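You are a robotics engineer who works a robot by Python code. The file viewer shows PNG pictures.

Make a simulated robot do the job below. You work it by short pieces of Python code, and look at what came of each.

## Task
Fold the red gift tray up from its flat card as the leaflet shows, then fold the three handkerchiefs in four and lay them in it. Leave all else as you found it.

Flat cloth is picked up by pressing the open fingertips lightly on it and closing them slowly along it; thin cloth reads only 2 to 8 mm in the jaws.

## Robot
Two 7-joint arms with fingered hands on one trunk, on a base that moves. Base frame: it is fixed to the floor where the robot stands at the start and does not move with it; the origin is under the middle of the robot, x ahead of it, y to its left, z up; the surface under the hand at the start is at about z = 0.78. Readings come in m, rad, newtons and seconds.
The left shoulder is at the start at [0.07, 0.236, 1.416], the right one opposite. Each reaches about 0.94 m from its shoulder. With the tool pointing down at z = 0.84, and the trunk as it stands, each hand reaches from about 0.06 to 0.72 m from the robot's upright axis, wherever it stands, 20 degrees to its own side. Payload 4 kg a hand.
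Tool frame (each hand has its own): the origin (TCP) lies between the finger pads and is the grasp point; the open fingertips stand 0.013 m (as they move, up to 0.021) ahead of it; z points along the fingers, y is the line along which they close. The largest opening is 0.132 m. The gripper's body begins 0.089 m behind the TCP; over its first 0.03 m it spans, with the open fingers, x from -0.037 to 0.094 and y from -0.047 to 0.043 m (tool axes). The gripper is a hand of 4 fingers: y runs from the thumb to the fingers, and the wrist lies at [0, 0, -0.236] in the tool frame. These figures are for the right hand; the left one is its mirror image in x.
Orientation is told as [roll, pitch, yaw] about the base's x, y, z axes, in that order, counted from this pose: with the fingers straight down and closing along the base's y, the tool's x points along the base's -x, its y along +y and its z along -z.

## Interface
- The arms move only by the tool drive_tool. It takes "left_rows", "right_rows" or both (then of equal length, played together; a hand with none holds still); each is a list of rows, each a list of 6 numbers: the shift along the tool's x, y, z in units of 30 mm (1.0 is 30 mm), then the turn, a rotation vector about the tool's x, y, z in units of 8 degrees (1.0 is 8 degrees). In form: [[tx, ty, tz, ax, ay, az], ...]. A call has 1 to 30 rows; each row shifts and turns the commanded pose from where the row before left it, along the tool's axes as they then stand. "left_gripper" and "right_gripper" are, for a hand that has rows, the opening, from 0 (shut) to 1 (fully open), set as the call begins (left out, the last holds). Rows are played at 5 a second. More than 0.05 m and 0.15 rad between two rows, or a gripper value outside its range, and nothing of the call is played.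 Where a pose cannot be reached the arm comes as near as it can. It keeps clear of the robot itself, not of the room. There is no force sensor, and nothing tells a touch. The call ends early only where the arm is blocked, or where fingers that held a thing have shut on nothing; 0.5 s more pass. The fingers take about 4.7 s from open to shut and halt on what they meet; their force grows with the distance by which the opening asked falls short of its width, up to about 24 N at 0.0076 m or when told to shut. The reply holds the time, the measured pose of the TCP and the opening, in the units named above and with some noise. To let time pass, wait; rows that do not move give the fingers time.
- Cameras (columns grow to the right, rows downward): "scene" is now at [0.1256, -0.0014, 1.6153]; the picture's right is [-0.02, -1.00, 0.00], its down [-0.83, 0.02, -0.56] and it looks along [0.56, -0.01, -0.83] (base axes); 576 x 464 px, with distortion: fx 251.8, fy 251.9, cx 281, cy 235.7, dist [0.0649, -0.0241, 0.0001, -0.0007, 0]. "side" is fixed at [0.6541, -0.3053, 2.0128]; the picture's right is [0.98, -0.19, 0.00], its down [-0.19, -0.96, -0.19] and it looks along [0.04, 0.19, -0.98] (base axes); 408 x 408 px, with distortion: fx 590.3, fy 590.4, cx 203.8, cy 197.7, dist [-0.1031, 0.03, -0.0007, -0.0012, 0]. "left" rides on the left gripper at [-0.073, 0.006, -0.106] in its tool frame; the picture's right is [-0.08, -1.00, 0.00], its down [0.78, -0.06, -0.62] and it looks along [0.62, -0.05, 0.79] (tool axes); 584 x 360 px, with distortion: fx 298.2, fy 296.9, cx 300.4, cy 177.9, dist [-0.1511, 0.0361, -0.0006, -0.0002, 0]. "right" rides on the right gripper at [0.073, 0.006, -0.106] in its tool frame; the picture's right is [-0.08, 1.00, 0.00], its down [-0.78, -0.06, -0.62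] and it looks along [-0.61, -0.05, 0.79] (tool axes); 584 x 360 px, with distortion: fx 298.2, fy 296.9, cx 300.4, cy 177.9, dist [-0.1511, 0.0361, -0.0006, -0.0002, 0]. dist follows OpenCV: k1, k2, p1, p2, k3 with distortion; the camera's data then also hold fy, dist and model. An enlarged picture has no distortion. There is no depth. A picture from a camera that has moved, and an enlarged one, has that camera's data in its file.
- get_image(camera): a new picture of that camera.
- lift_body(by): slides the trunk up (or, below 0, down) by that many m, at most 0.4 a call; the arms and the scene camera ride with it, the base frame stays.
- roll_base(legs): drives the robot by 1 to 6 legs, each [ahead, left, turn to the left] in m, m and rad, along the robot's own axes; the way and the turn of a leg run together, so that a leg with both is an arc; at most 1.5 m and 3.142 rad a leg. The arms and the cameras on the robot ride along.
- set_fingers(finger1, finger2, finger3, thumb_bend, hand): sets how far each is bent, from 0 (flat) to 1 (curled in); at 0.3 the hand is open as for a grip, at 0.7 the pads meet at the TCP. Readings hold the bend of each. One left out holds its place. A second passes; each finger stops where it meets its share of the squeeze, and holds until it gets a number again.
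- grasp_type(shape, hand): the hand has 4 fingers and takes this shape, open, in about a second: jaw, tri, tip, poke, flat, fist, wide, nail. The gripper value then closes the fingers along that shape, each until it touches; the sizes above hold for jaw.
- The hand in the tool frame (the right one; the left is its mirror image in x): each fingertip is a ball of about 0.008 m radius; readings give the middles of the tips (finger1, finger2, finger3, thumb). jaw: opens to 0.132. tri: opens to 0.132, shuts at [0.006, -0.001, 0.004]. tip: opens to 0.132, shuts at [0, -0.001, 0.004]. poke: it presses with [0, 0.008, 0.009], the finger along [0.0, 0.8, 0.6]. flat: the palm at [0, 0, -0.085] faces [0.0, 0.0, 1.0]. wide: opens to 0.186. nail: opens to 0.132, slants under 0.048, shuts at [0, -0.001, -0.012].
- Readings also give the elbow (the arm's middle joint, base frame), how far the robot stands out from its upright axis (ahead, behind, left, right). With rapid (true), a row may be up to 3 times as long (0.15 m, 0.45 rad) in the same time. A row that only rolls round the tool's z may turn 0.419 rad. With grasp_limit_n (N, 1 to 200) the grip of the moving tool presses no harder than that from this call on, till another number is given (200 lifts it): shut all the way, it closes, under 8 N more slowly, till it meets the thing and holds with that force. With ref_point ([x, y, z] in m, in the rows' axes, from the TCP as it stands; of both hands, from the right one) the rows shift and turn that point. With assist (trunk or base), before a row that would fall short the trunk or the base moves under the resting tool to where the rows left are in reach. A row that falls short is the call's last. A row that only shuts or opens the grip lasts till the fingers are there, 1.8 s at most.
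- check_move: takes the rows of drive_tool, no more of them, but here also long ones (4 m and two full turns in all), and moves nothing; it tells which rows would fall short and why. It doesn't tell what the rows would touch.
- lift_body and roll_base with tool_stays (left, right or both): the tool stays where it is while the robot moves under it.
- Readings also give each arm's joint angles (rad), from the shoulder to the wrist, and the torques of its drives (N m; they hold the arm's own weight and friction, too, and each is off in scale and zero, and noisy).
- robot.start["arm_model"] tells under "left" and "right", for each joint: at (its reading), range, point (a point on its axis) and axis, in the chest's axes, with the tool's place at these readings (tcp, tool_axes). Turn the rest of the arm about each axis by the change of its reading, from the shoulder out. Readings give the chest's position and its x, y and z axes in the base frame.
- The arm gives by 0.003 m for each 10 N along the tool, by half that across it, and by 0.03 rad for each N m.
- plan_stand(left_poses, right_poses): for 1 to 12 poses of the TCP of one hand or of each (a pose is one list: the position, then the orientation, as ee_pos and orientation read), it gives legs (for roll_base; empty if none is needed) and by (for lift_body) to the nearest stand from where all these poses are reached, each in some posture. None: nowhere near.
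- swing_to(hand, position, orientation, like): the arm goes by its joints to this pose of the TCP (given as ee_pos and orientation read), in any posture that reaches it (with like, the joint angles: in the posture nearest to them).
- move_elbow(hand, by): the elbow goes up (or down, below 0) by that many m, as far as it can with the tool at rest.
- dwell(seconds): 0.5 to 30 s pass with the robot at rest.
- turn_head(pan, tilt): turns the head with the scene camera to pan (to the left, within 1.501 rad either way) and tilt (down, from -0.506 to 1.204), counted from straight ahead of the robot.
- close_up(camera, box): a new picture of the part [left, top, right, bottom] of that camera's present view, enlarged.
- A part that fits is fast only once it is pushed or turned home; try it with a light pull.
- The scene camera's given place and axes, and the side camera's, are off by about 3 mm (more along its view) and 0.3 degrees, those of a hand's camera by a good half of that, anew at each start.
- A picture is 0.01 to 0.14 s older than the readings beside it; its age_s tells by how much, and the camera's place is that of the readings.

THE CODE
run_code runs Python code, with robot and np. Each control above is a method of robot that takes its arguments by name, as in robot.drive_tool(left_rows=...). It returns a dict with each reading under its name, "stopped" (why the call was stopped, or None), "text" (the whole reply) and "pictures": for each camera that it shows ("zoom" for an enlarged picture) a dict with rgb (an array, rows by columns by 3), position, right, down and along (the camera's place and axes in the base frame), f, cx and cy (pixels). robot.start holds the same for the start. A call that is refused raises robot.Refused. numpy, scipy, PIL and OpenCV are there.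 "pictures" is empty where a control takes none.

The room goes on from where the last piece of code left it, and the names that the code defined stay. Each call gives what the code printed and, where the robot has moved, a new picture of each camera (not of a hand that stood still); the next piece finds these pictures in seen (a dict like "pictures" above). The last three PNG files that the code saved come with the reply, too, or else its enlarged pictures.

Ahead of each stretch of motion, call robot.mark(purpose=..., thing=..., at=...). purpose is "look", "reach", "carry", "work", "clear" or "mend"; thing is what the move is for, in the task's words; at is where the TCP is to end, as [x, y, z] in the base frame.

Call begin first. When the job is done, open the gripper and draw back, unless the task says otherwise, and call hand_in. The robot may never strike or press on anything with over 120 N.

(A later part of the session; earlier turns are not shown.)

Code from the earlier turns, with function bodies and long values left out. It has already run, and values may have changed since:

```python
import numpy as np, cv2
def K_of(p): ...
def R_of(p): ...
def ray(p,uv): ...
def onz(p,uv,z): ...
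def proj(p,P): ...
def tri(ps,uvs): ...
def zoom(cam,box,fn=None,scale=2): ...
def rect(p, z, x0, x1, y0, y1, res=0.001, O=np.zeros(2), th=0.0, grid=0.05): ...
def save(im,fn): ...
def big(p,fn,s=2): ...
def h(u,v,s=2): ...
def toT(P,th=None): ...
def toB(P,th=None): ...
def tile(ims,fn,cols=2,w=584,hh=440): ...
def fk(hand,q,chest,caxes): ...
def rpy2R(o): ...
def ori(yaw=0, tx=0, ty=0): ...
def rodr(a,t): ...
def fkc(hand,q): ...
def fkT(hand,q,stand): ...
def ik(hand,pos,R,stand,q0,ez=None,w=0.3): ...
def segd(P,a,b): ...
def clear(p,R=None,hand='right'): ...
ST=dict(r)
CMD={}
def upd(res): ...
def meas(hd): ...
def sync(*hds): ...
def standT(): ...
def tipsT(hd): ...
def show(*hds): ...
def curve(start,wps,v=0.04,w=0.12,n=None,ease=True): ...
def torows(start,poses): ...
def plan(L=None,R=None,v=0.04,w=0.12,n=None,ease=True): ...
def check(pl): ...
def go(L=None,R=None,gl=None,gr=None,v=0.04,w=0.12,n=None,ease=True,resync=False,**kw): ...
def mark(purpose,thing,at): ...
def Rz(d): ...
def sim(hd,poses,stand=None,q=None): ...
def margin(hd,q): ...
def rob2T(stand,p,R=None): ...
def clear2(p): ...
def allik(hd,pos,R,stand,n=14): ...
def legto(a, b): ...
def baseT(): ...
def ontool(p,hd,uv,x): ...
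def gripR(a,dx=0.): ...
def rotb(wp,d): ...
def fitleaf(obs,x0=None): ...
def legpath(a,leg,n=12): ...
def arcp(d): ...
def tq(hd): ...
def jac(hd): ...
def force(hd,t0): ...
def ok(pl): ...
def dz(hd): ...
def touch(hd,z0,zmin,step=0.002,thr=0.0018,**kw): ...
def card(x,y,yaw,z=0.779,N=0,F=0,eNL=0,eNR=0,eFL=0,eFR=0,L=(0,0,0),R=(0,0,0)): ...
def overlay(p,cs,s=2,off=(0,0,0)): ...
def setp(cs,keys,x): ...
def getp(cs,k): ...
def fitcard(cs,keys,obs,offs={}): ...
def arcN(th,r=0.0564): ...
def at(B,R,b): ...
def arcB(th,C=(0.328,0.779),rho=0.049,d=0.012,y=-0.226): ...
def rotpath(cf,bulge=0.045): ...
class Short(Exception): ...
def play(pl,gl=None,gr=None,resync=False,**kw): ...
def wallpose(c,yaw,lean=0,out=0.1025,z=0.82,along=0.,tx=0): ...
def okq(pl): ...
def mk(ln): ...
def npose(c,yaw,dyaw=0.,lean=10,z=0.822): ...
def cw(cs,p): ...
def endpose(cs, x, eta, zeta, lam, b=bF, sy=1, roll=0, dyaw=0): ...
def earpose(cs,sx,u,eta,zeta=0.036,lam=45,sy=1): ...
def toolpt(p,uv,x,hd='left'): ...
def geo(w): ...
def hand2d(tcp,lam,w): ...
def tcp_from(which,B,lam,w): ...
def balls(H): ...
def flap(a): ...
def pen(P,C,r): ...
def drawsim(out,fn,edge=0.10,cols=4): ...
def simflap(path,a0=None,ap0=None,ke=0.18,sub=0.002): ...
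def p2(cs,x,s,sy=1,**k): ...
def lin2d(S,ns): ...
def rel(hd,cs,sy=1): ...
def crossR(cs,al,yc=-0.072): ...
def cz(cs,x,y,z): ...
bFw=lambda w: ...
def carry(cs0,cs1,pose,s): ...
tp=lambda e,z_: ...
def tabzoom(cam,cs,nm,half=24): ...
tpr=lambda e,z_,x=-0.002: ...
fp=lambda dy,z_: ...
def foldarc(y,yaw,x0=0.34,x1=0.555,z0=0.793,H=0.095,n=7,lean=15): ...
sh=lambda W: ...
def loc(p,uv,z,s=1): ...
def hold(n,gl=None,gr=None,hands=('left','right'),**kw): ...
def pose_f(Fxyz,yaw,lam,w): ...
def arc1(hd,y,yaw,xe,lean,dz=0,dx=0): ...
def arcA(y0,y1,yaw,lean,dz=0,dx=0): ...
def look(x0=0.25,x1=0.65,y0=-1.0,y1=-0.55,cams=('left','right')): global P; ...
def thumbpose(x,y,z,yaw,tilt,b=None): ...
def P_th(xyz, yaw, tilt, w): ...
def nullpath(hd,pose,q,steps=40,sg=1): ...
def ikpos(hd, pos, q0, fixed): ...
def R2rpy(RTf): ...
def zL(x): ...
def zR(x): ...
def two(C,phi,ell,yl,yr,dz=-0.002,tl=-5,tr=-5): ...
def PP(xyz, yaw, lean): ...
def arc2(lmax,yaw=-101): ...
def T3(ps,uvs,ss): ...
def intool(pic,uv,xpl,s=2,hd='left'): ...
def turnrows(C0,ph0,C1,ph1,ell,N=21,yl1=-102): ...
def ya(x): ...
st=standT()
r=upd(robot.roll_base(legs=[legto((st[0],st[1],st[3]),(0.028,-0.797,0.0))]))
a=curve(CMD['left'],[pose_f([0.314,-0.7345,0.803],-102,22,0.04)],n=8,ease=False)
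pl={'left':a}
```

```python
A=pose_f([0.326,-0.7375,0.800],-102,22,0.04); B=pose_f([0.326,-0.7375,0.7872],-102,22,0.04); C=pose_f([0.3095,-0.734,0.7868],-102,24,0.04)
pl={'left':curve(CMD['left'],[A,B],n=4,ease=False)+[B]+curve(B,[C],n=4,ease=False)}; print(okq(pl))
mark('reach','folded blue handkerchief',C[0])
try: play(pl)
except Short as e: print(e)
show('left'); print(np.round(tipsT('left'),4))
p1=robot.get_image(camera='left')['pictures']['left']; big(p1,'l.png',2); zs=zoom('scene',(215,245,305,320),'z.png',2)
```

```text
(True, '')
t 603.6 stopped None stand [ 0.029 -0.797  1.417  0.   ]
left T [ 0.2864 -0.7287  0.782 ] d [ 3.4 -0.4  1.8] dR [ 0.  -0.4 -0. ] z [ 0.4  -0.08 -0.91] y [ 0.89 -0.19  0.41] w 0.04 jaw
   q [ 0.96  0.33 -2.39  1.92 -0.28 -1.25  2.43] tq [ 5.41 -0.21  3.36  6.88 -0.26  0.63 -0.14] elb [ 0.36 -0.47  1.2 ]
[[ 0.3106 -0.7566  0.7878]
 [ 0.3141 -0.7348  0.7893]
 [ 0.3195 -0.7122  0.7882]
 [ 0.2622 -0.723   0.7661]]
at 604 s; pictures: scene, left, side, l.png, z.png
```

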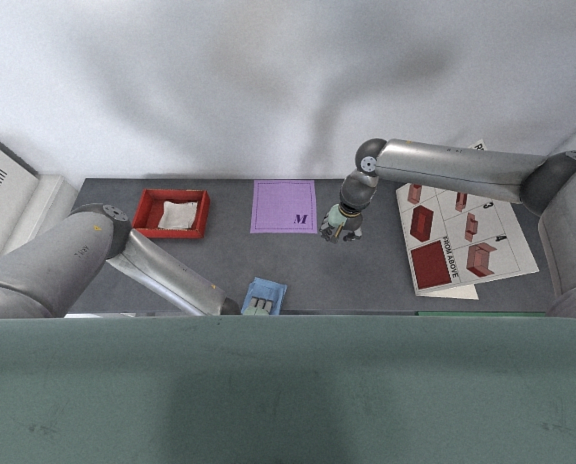

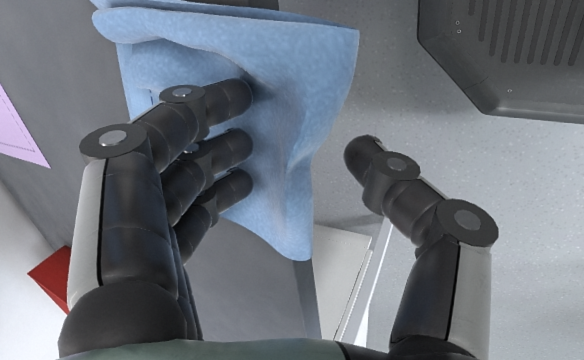

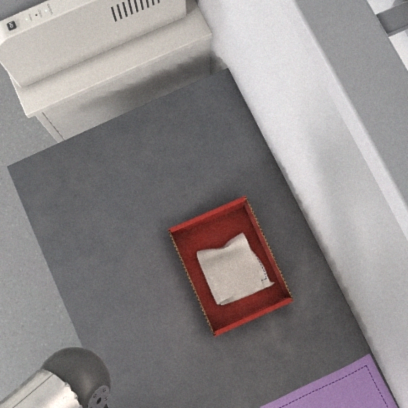

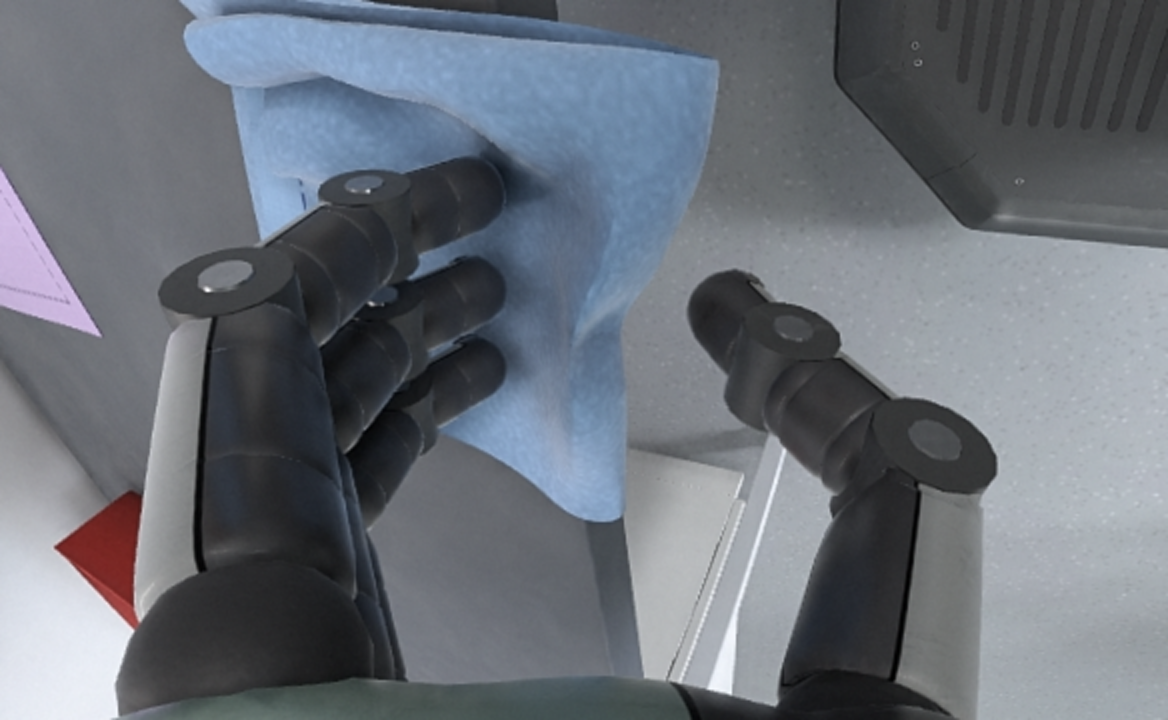

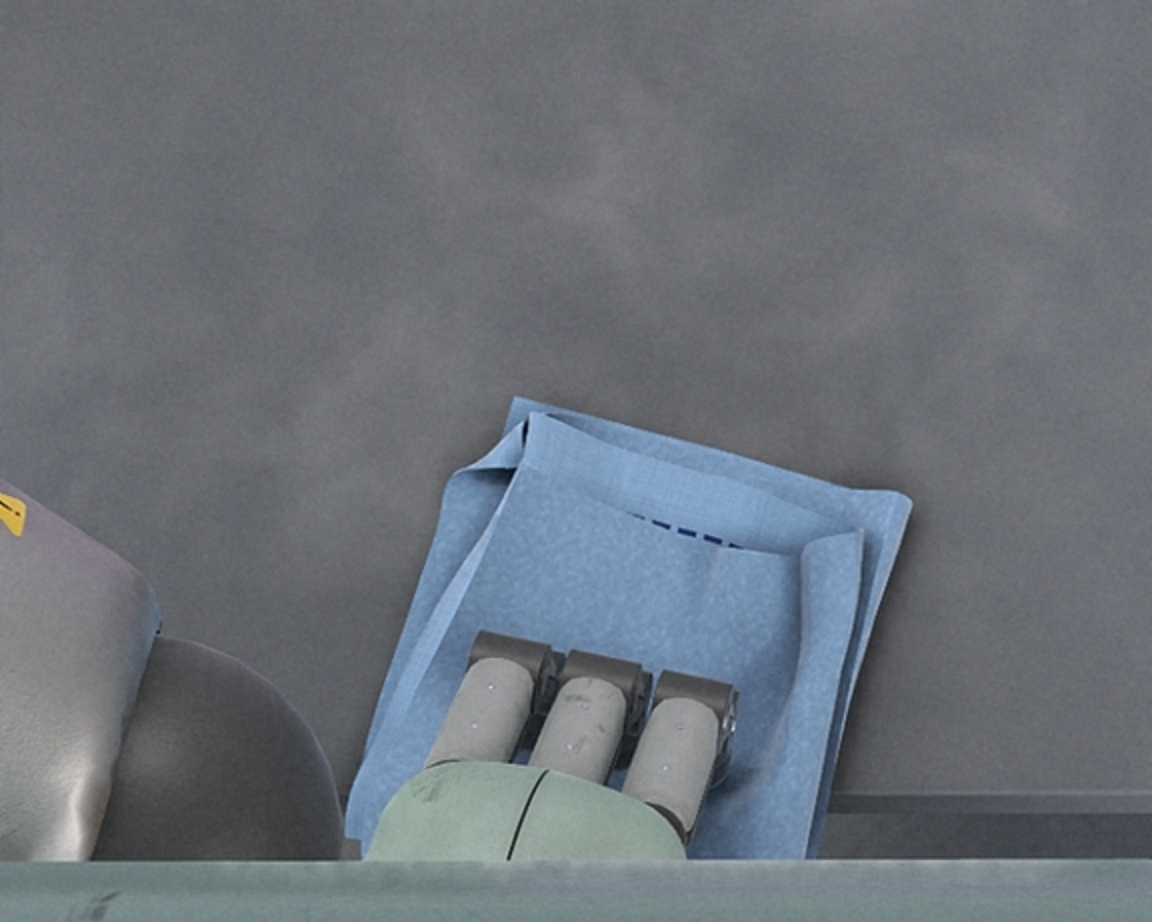

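```python
yF=-0.734
rows=[pose_f([0.3085-0.003*u,yF+0.001*u,0.7872+0.0038*u],-102,24,0.04*(1-u)) for u in np.linspace(0,1,8)[1:]]
rows+=[rows[-1]]*2
mark('work','folded blue handkerchief',rows[-1][0])
try: play({'left':rows},gl=0,grasp_limit_n=14)
except Short as e: print(e)
show('left'); print(np.round(tipsT('left'),4),ST['left_bend'])
p1=robot.get_image(camera='left')['pictures']['left']; big(p1,'l0.png',2)
try: go(L=[PP([0.303,-0.732,0.807],-102,-22)],n=3,ease=False)
except Short as e: print(e)
upd(robot.set_fingers(finger1=0.66,finger3=0.66,hand='left')); print(ST['left_bend'])
show('left')
p1=robot.get_image(camera='left')['pictures']['left']; big(p1,'l.png',2); zs=zoom('scene',(215,245,305,320),'z.png',2)
```

```text
t 605.9 stopped None stand [ 0.028 -0.797  1.417  0.   ]
left T [ 0.2992 -0.7307  0.7936] d [2.4 0.4 1.1] dR [-0.  -0.  -0.1] z [ 0.4  -0.09 -0.91] y [ 0.89 -0.19  0.41] w 0.0 jaw
   q [ 0.96  0.37 -2.31  1.95 -0.38 -1.23  2.43] tq [ 6.53 -0.06  5.03  6.96  0.05  0.18 -0.16] elb [ 0.35 -0.46  1.21]
[[ 0.2982 -0.7545  0.7906]
 [ 0.3089 -0.7323  0.7914]
 [ 0.3095 -0.7097  0.7906]
 [ 0.2907 -0.7299  0.7858]] [0.72, 0.69, 0.72, 0.7]
[0.68, 0.67, 0.67, 0.7]
t 608.5 stopped None stand [ 0.028 -0.797  1.417  0.   ]
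left T [ 0.304  -0.7315  0.8117] d [1.8 0.4 0.2] dR [-0.2 -0.1 -0.1] z [ 0.37 -0.08 -0.93] y [ 0.91 -0.19  0.38] w 0.0142 fingers
   q [ 0.9   0.46 -2.14  2.   -0.53 -1.23  2.42] tq [ 7.5   0.12  6.68  8.24  0.37 -0.04 -0.09] elb [ 0.34 -0.43  1.2 ]
at 609 s; pictures: scene, left, side, l0.png, l.png, z.png
```

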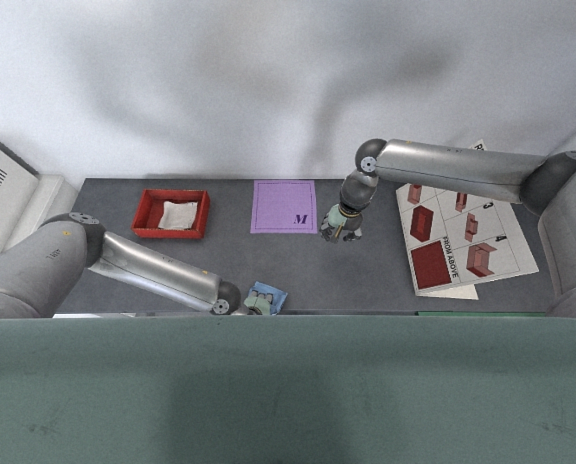

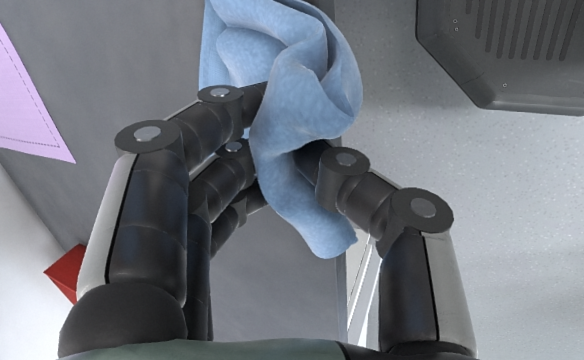

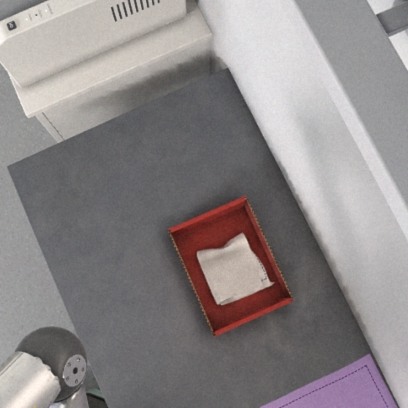

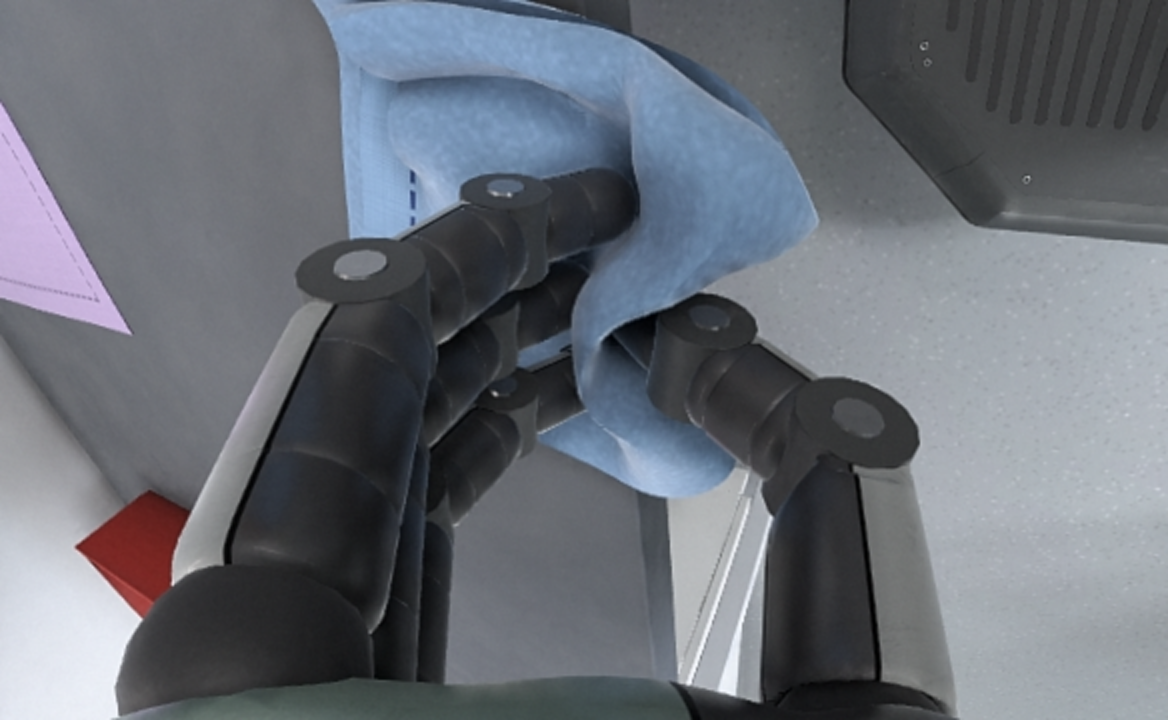

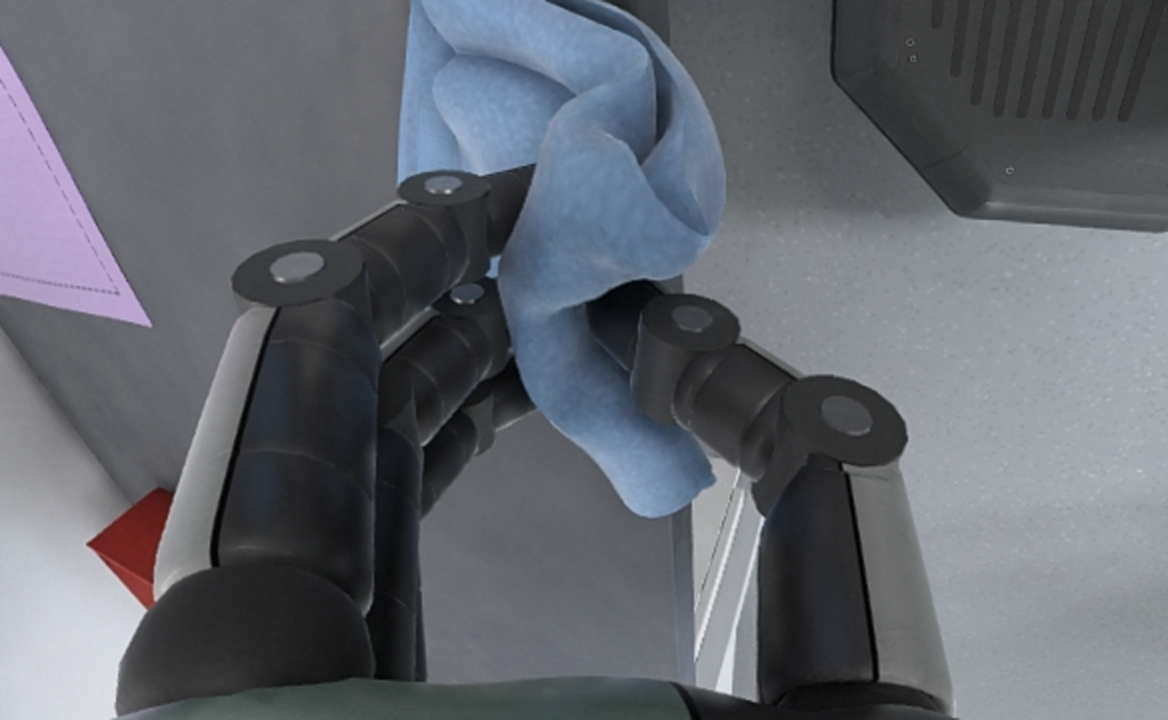

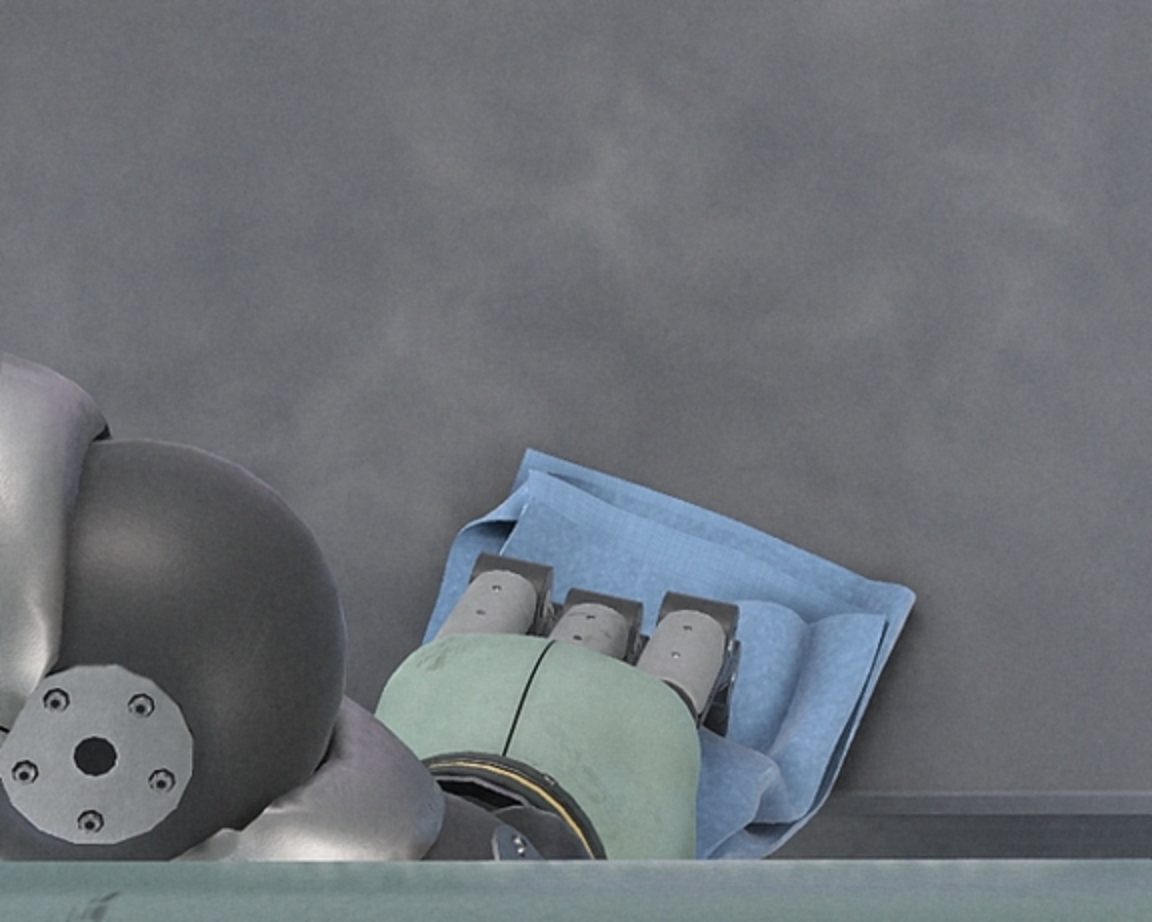

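```python
mark('carry','folded blue handkerchief',(0.646,-0.40,0.82))
wps=[PP([0.325,-0.735,0.855],-104,-14),PP([0.37,-0.725,0.925],-112,-6),PP([0.43,-0.65,0.965],-132,-6)]
pl=plan(L=wps,v=0.02,w=0.1); print(len(pl['left']),okq(pl))
try: play(pl)
except Short as e: print(e)
st=standT()
r=upd(robot.roll_base(legs=[legto((st[0],st[1],st[3]),(0.11,-0.797,0.0))])); print(r['stopped']); sync()
show(); print(ST['left_bend'])
P={c:robot.get_image(camera=c)['pictures'][c] for c in ('scene','left')}
big(P['left'],'l.png',2); z=zoom('scene',(170,205,290,315),'z.png',2)
```

```text
14 (True, '')
None
t 613.9 stopped None stand [ 0.111 -0.797  1.417 -0.005]
left T [ 0.5142 -0.6507  0.969 ] d [0. 0. 0.] dR [0. 0. 0.] z [ 0.07 -0.07 -0.99] y [ 0.74 -0.67  0.1 ] w 0.0157 fingers
   q [ 1.43  0.7  -1.88  2.11 -1.18 -0.36  2.19] tq [11.73  1.02  9.8   2.94  0.12 -0.01 -0.09] elb [ 0.46 -0.36  1.37]
right T [ 0.5839 -0.9786  0.8996] d [0. 0. 0.] dR [0. 0. 0.] z [-0.  0. -1.] y [0.42 0.91 0.  ] w 0.0354 jaw
   q [ 1.2   0.63 -1.68  1.65 -1.25 -0.33  1.42] tq [18.12  1.74  7.85  2.12  0.01 -0.07  0.04] elb [ 0.45 -1.21  1.31]
[0.66, 0.67, 0.66, 0.7]
at 614 s; pictures: scene, right, left, side, l.png, z.png
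```

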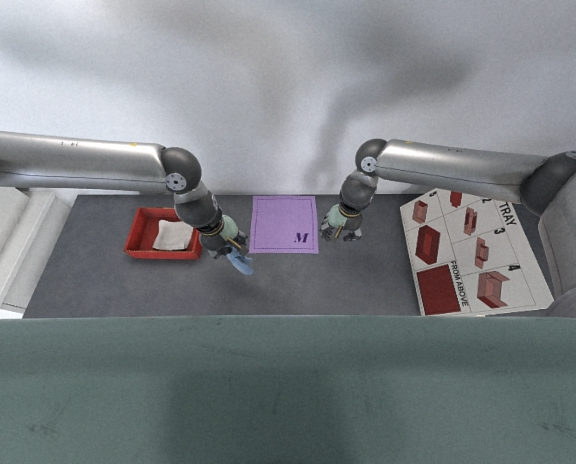

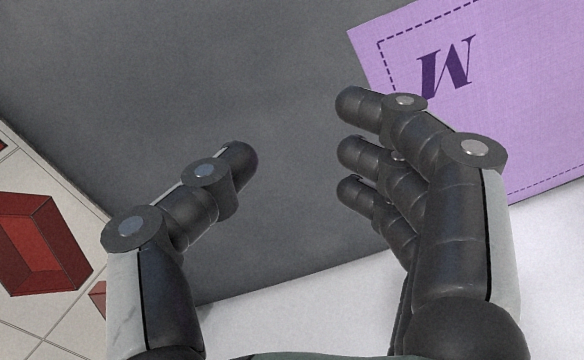

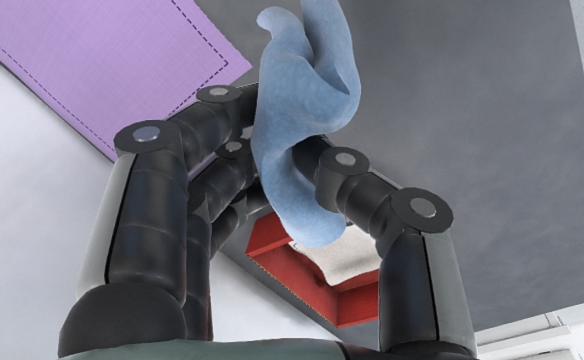

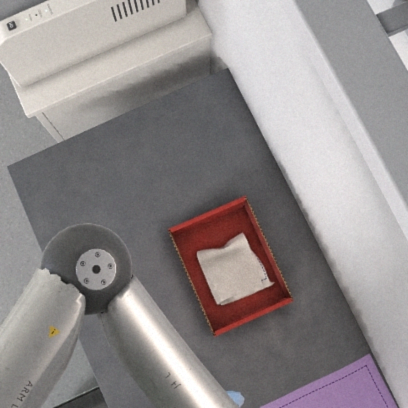

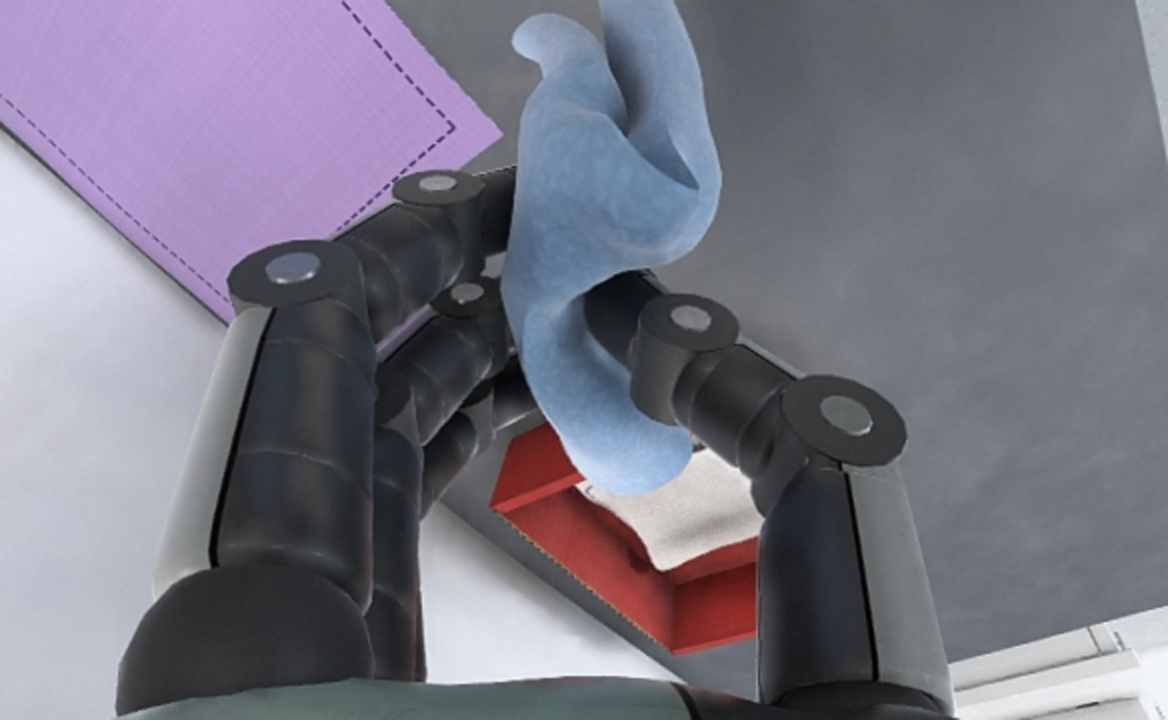

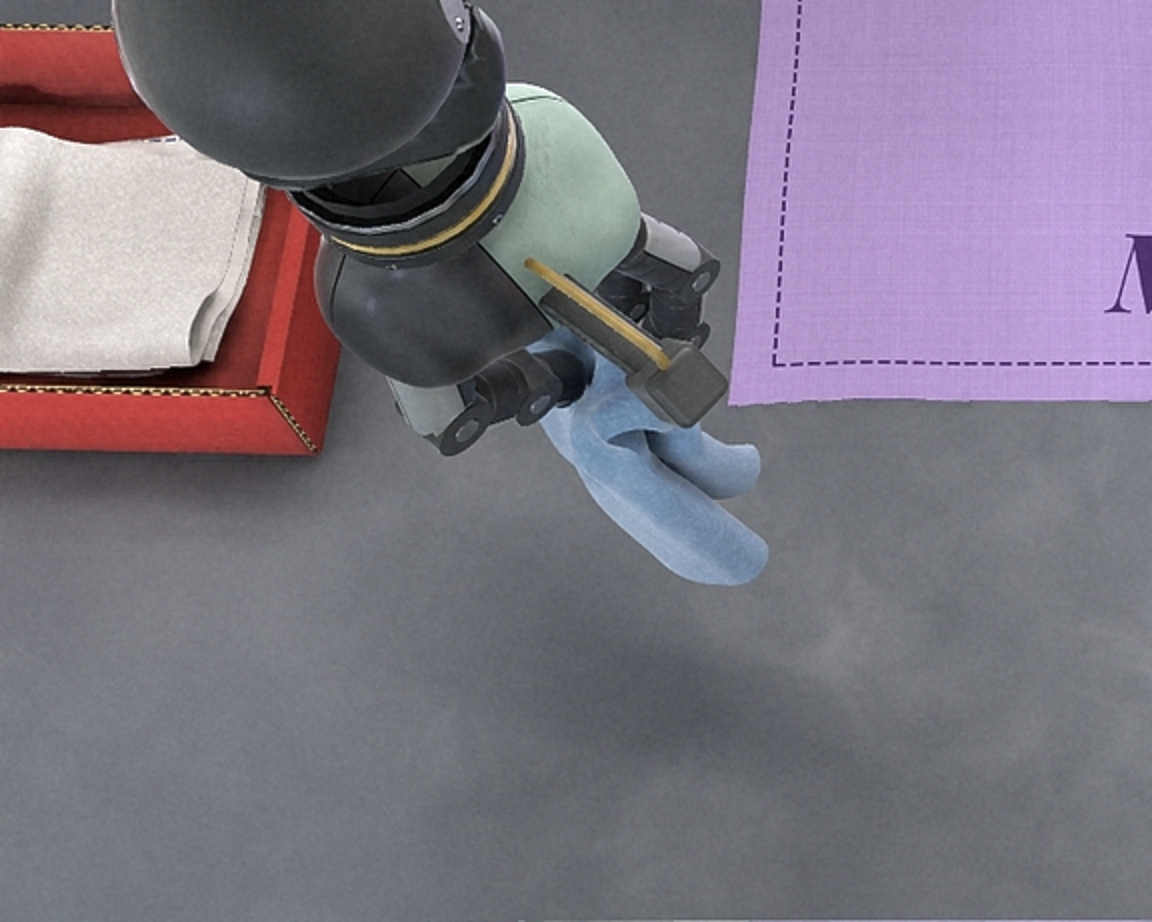

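```python
wps=[PP([0.57,-0.58,0.975],-152,-10),PP([0.625,-0.50,0.972],-172,-16),PP([0.648,-0.452,0.945],-180,-20)]
try: go(L=wps,v=0.025,w=0.1)
except Short as e: print(e)
show('left'); print(ST['left_bend'])
P={c:robot.get_image(camera=c)['pictures'][c] for c in ('scene','left','side')}
big(P['left'],'l.png',2); z=zoom('scene',(110,170,240,280),'z.png',2); z2=zoom('side',(140,170,320,350),'z2.png',2)
```

```text
t 617.8 stopped None stand [ 0.11  -0.796  1.417 -0.005]
left T [ 0.6477 -0.4519  0.9504] d [-0.3 -0.5  0.8] dR [ 0.1 -0.1  0.2] z [ 0.   -0.34 -0.94] y [ 0.   -0.94  0.34] w 0.0157 fingers
   q [ 1.47  0.97 -1.96  1.4  -0.92  0.33  0.48] tq [12.72  1.12 10.57 -0.23  0.25  0.43 -0.08] elb [ 0.39 -0.29  1.38]
[0.66, 0.67, 0.66, 0.71]
at 618 s; pictures: scene, left, side, l.png, z.png, z2.png
```

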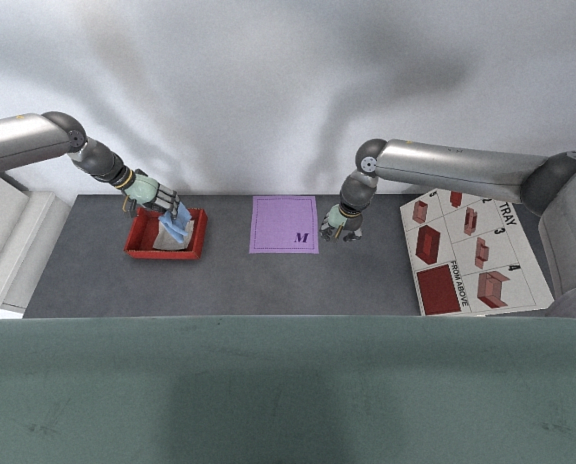

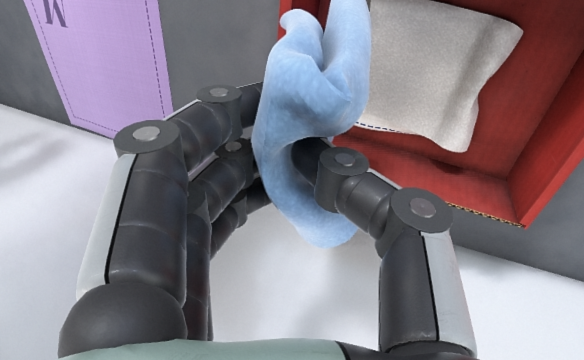

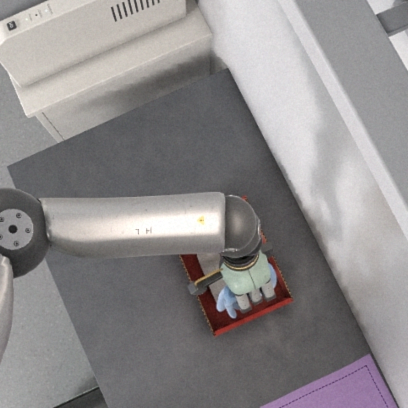

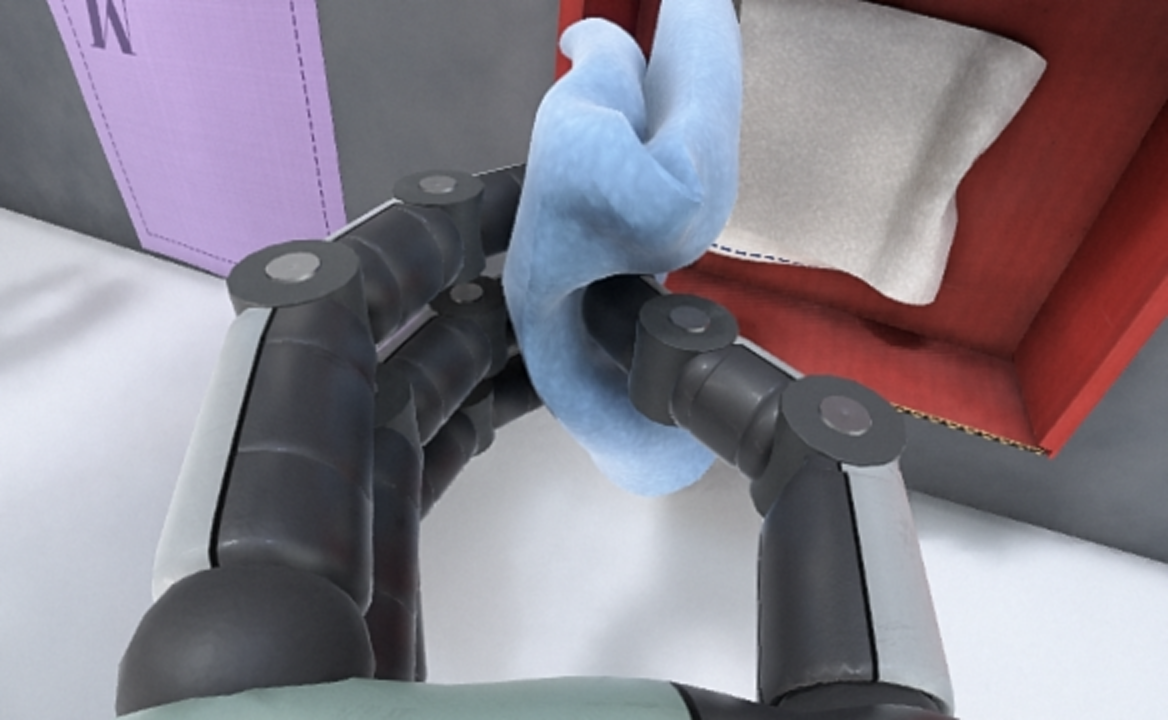

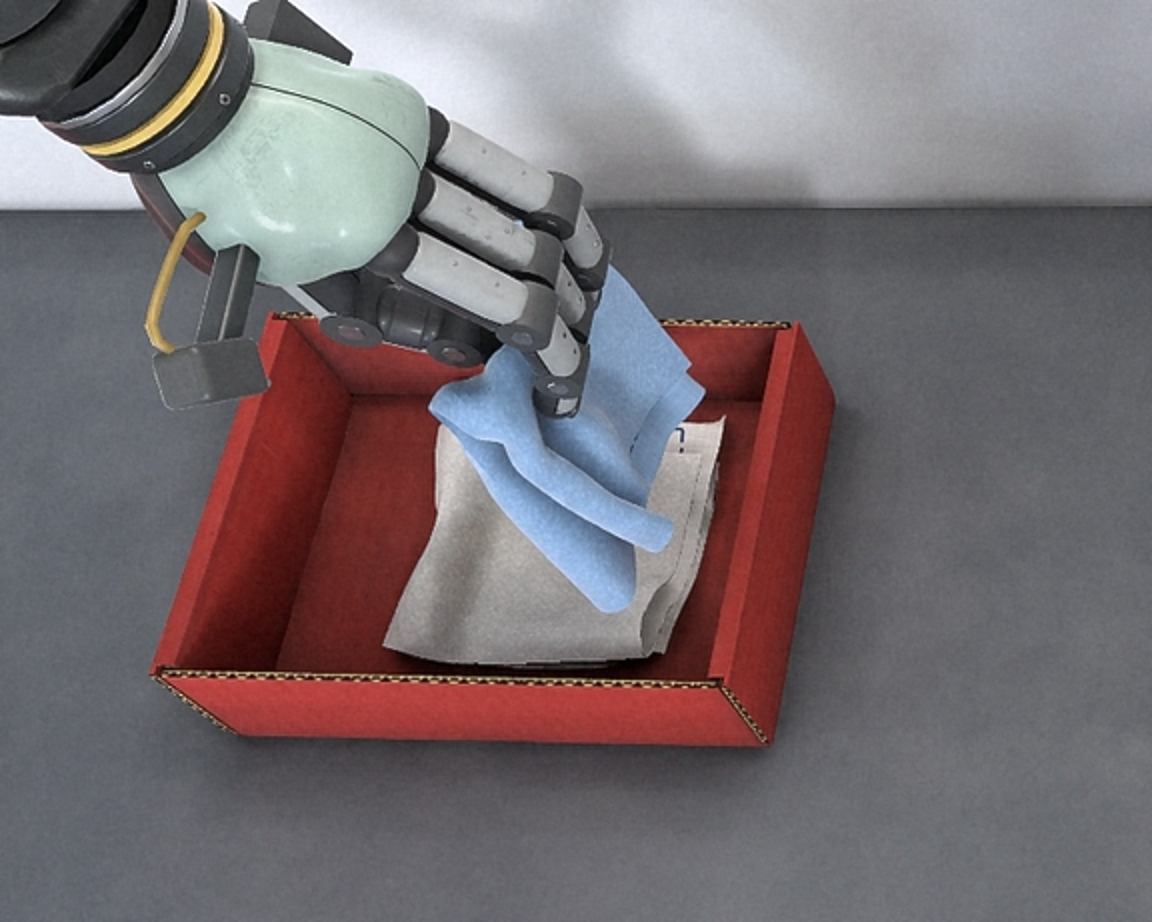

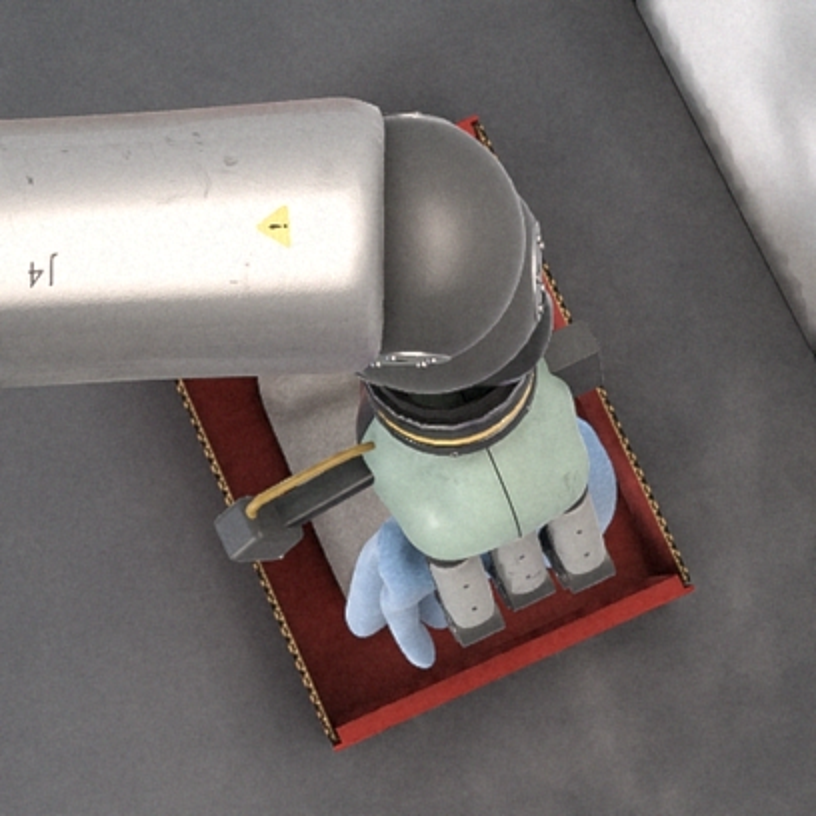

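```python
wps=[PP([0.649,-0.452,0.918],-180,-20),PP([0.649,-0.474,0.900],-180,-20),PP([0.649,-0.470,0.882],-180,-21),PP([0.649,-0.440,0.858],-180,-24)]
try: go(L=wps,v=0.012,w=0.1)
except Short as e: print(e)
show('left')
P={c:robot.get_image(camera=c)['pictures'][c] for c in ('scene','left','side')}
big(P['left'],'l.png',2); z=zoom('scene',(110,180,230,280),'z.png',2); z2=zoom('side',(140,170,320,350),'z2.png',2)
```

```text
t 620.7 stopped None stand [ 0.11  -0.795  1.417 -0.005]
left T [ 0.6486 -0.4396  0.8633] d [-0.4 -0.5  0.8] dR [-0.   0.1  0.1] z [-0.   -0.41 -0.91] y [ 0.   -0.91  0.41] w 0.0154 fingers
   q [ 1.27  0.86 -2.    1.12 -0.74  0.48  0.39] tq [13.02  2.61  8.9  -1.19  0.23  0.44 -0.03] elb [ 0.41 -0.32  1.33]
at 621 s; pictures: scene, left, side, l.png, z.png, z2.png
```

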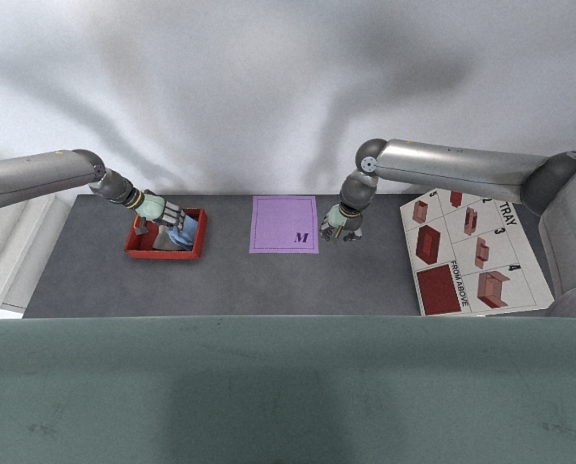

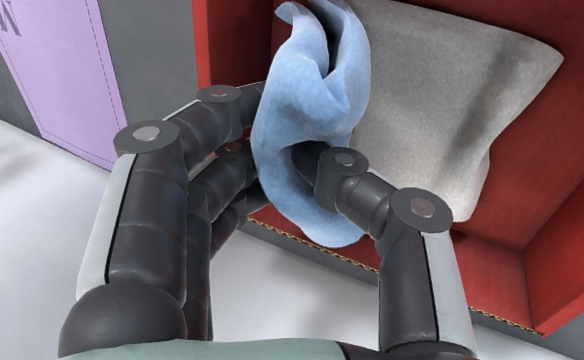

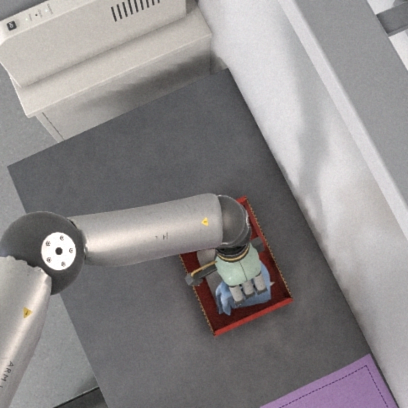

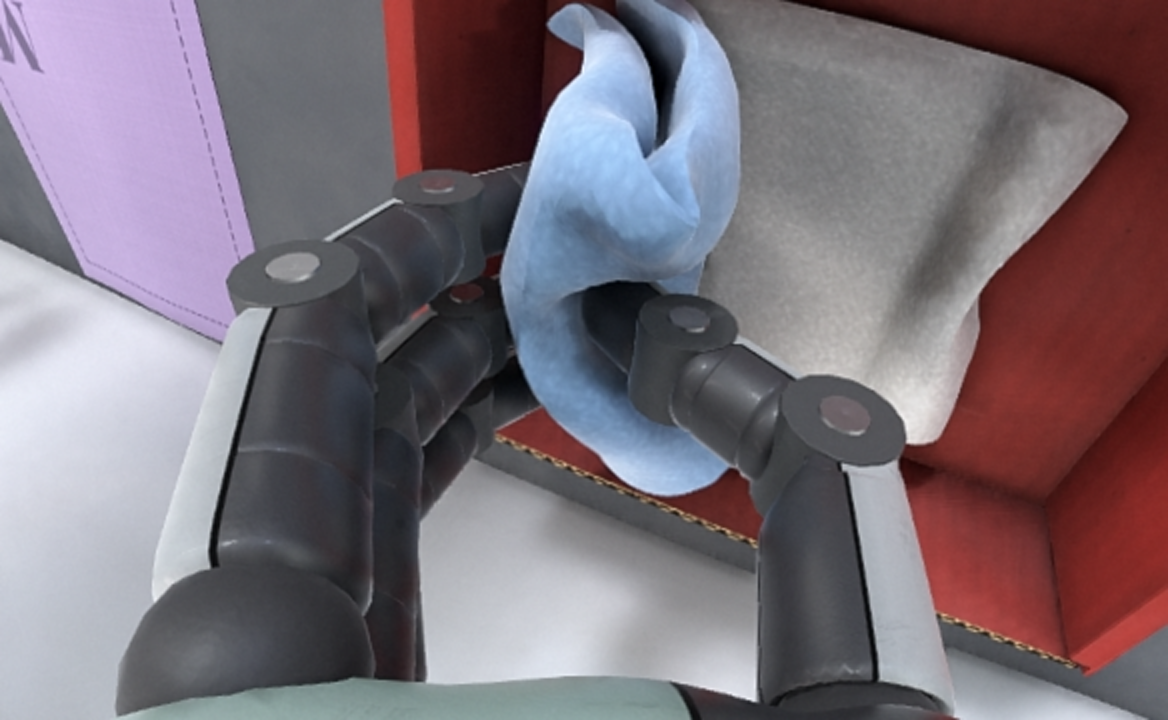

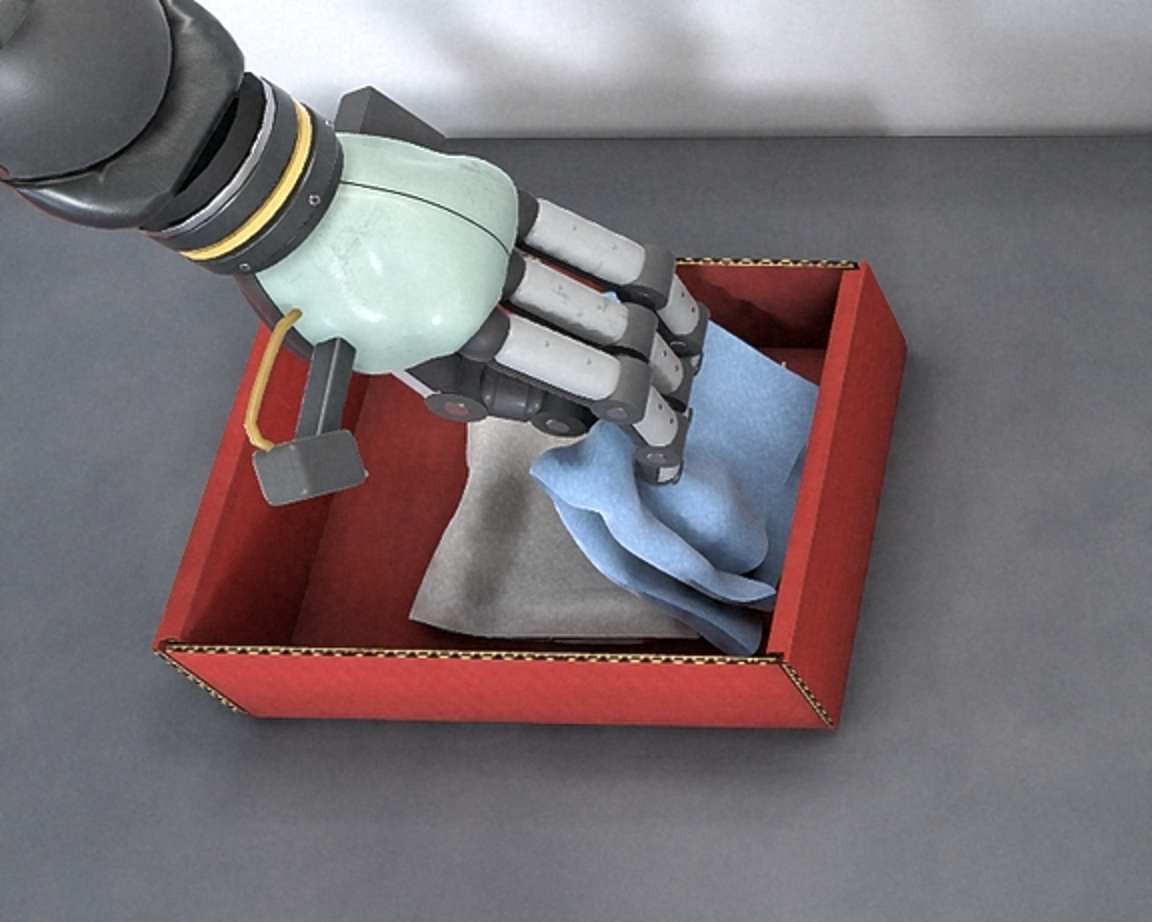

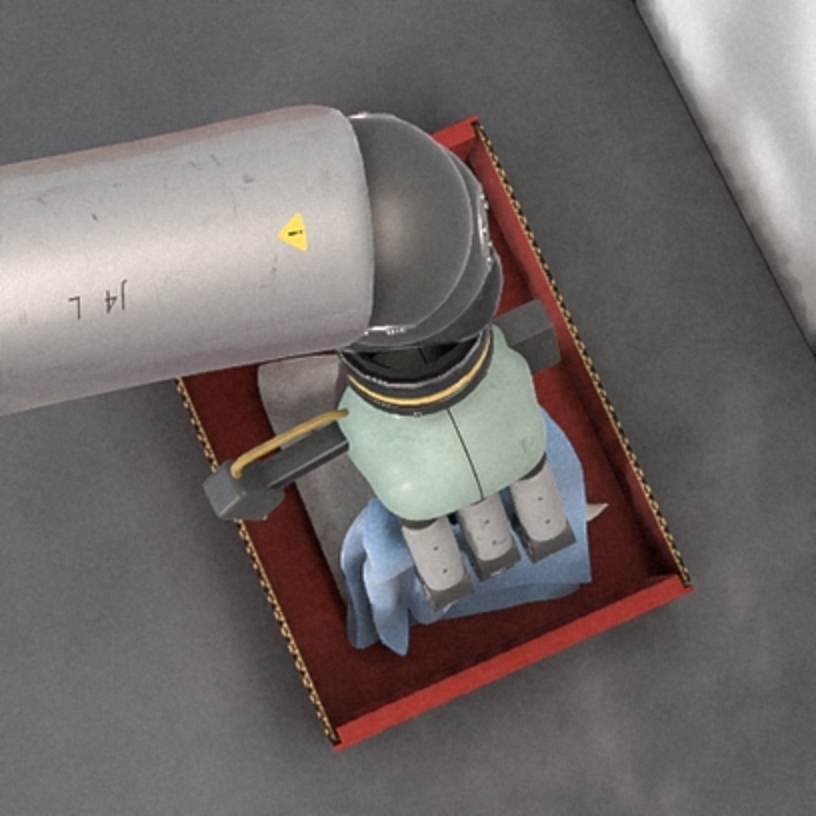

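```python
wps=[PP([0.651,-0.410,0.838],-180,-26),PP([0.653,-0.392,0.814],-180,-26)]
try: go(L=wps,v=0.011,w=0.1)
except Short as e: print(e)
show('left')
P={c:robot.get_image(camera=c)['pictures'][c] for c in ('scene','left','side')}
big(P['left'],'l.png',2); z=zoom('scene',(110,180,230,280),'z.png',2); z2=zoom('side',(140,170,320,350),'z2.png',2)
```

```text
t 623.3 stopped None stand [ 0.11  -0.796  1.417 -0.005]
left T [ 0.6526 -0.3911  0.8186] d [-0.4 -0.2  0.1] dR [-0.2 -0.   0.1] z [ 0.   -0.44 -0.9 ] y [ 0.   -0.9   0.44] w 0.0154 fingers
   q [ 1.14  0.73 -2.06  0.74 -0.65  0.74  0.28] tq [13.49  4.87  6.19 -3.35  0.27  0.43 -0.16] elb [ 0.42 -0.35  1.29]
at 623 s; pictures: scene, left, side, l.png, z.png, z2.png
```

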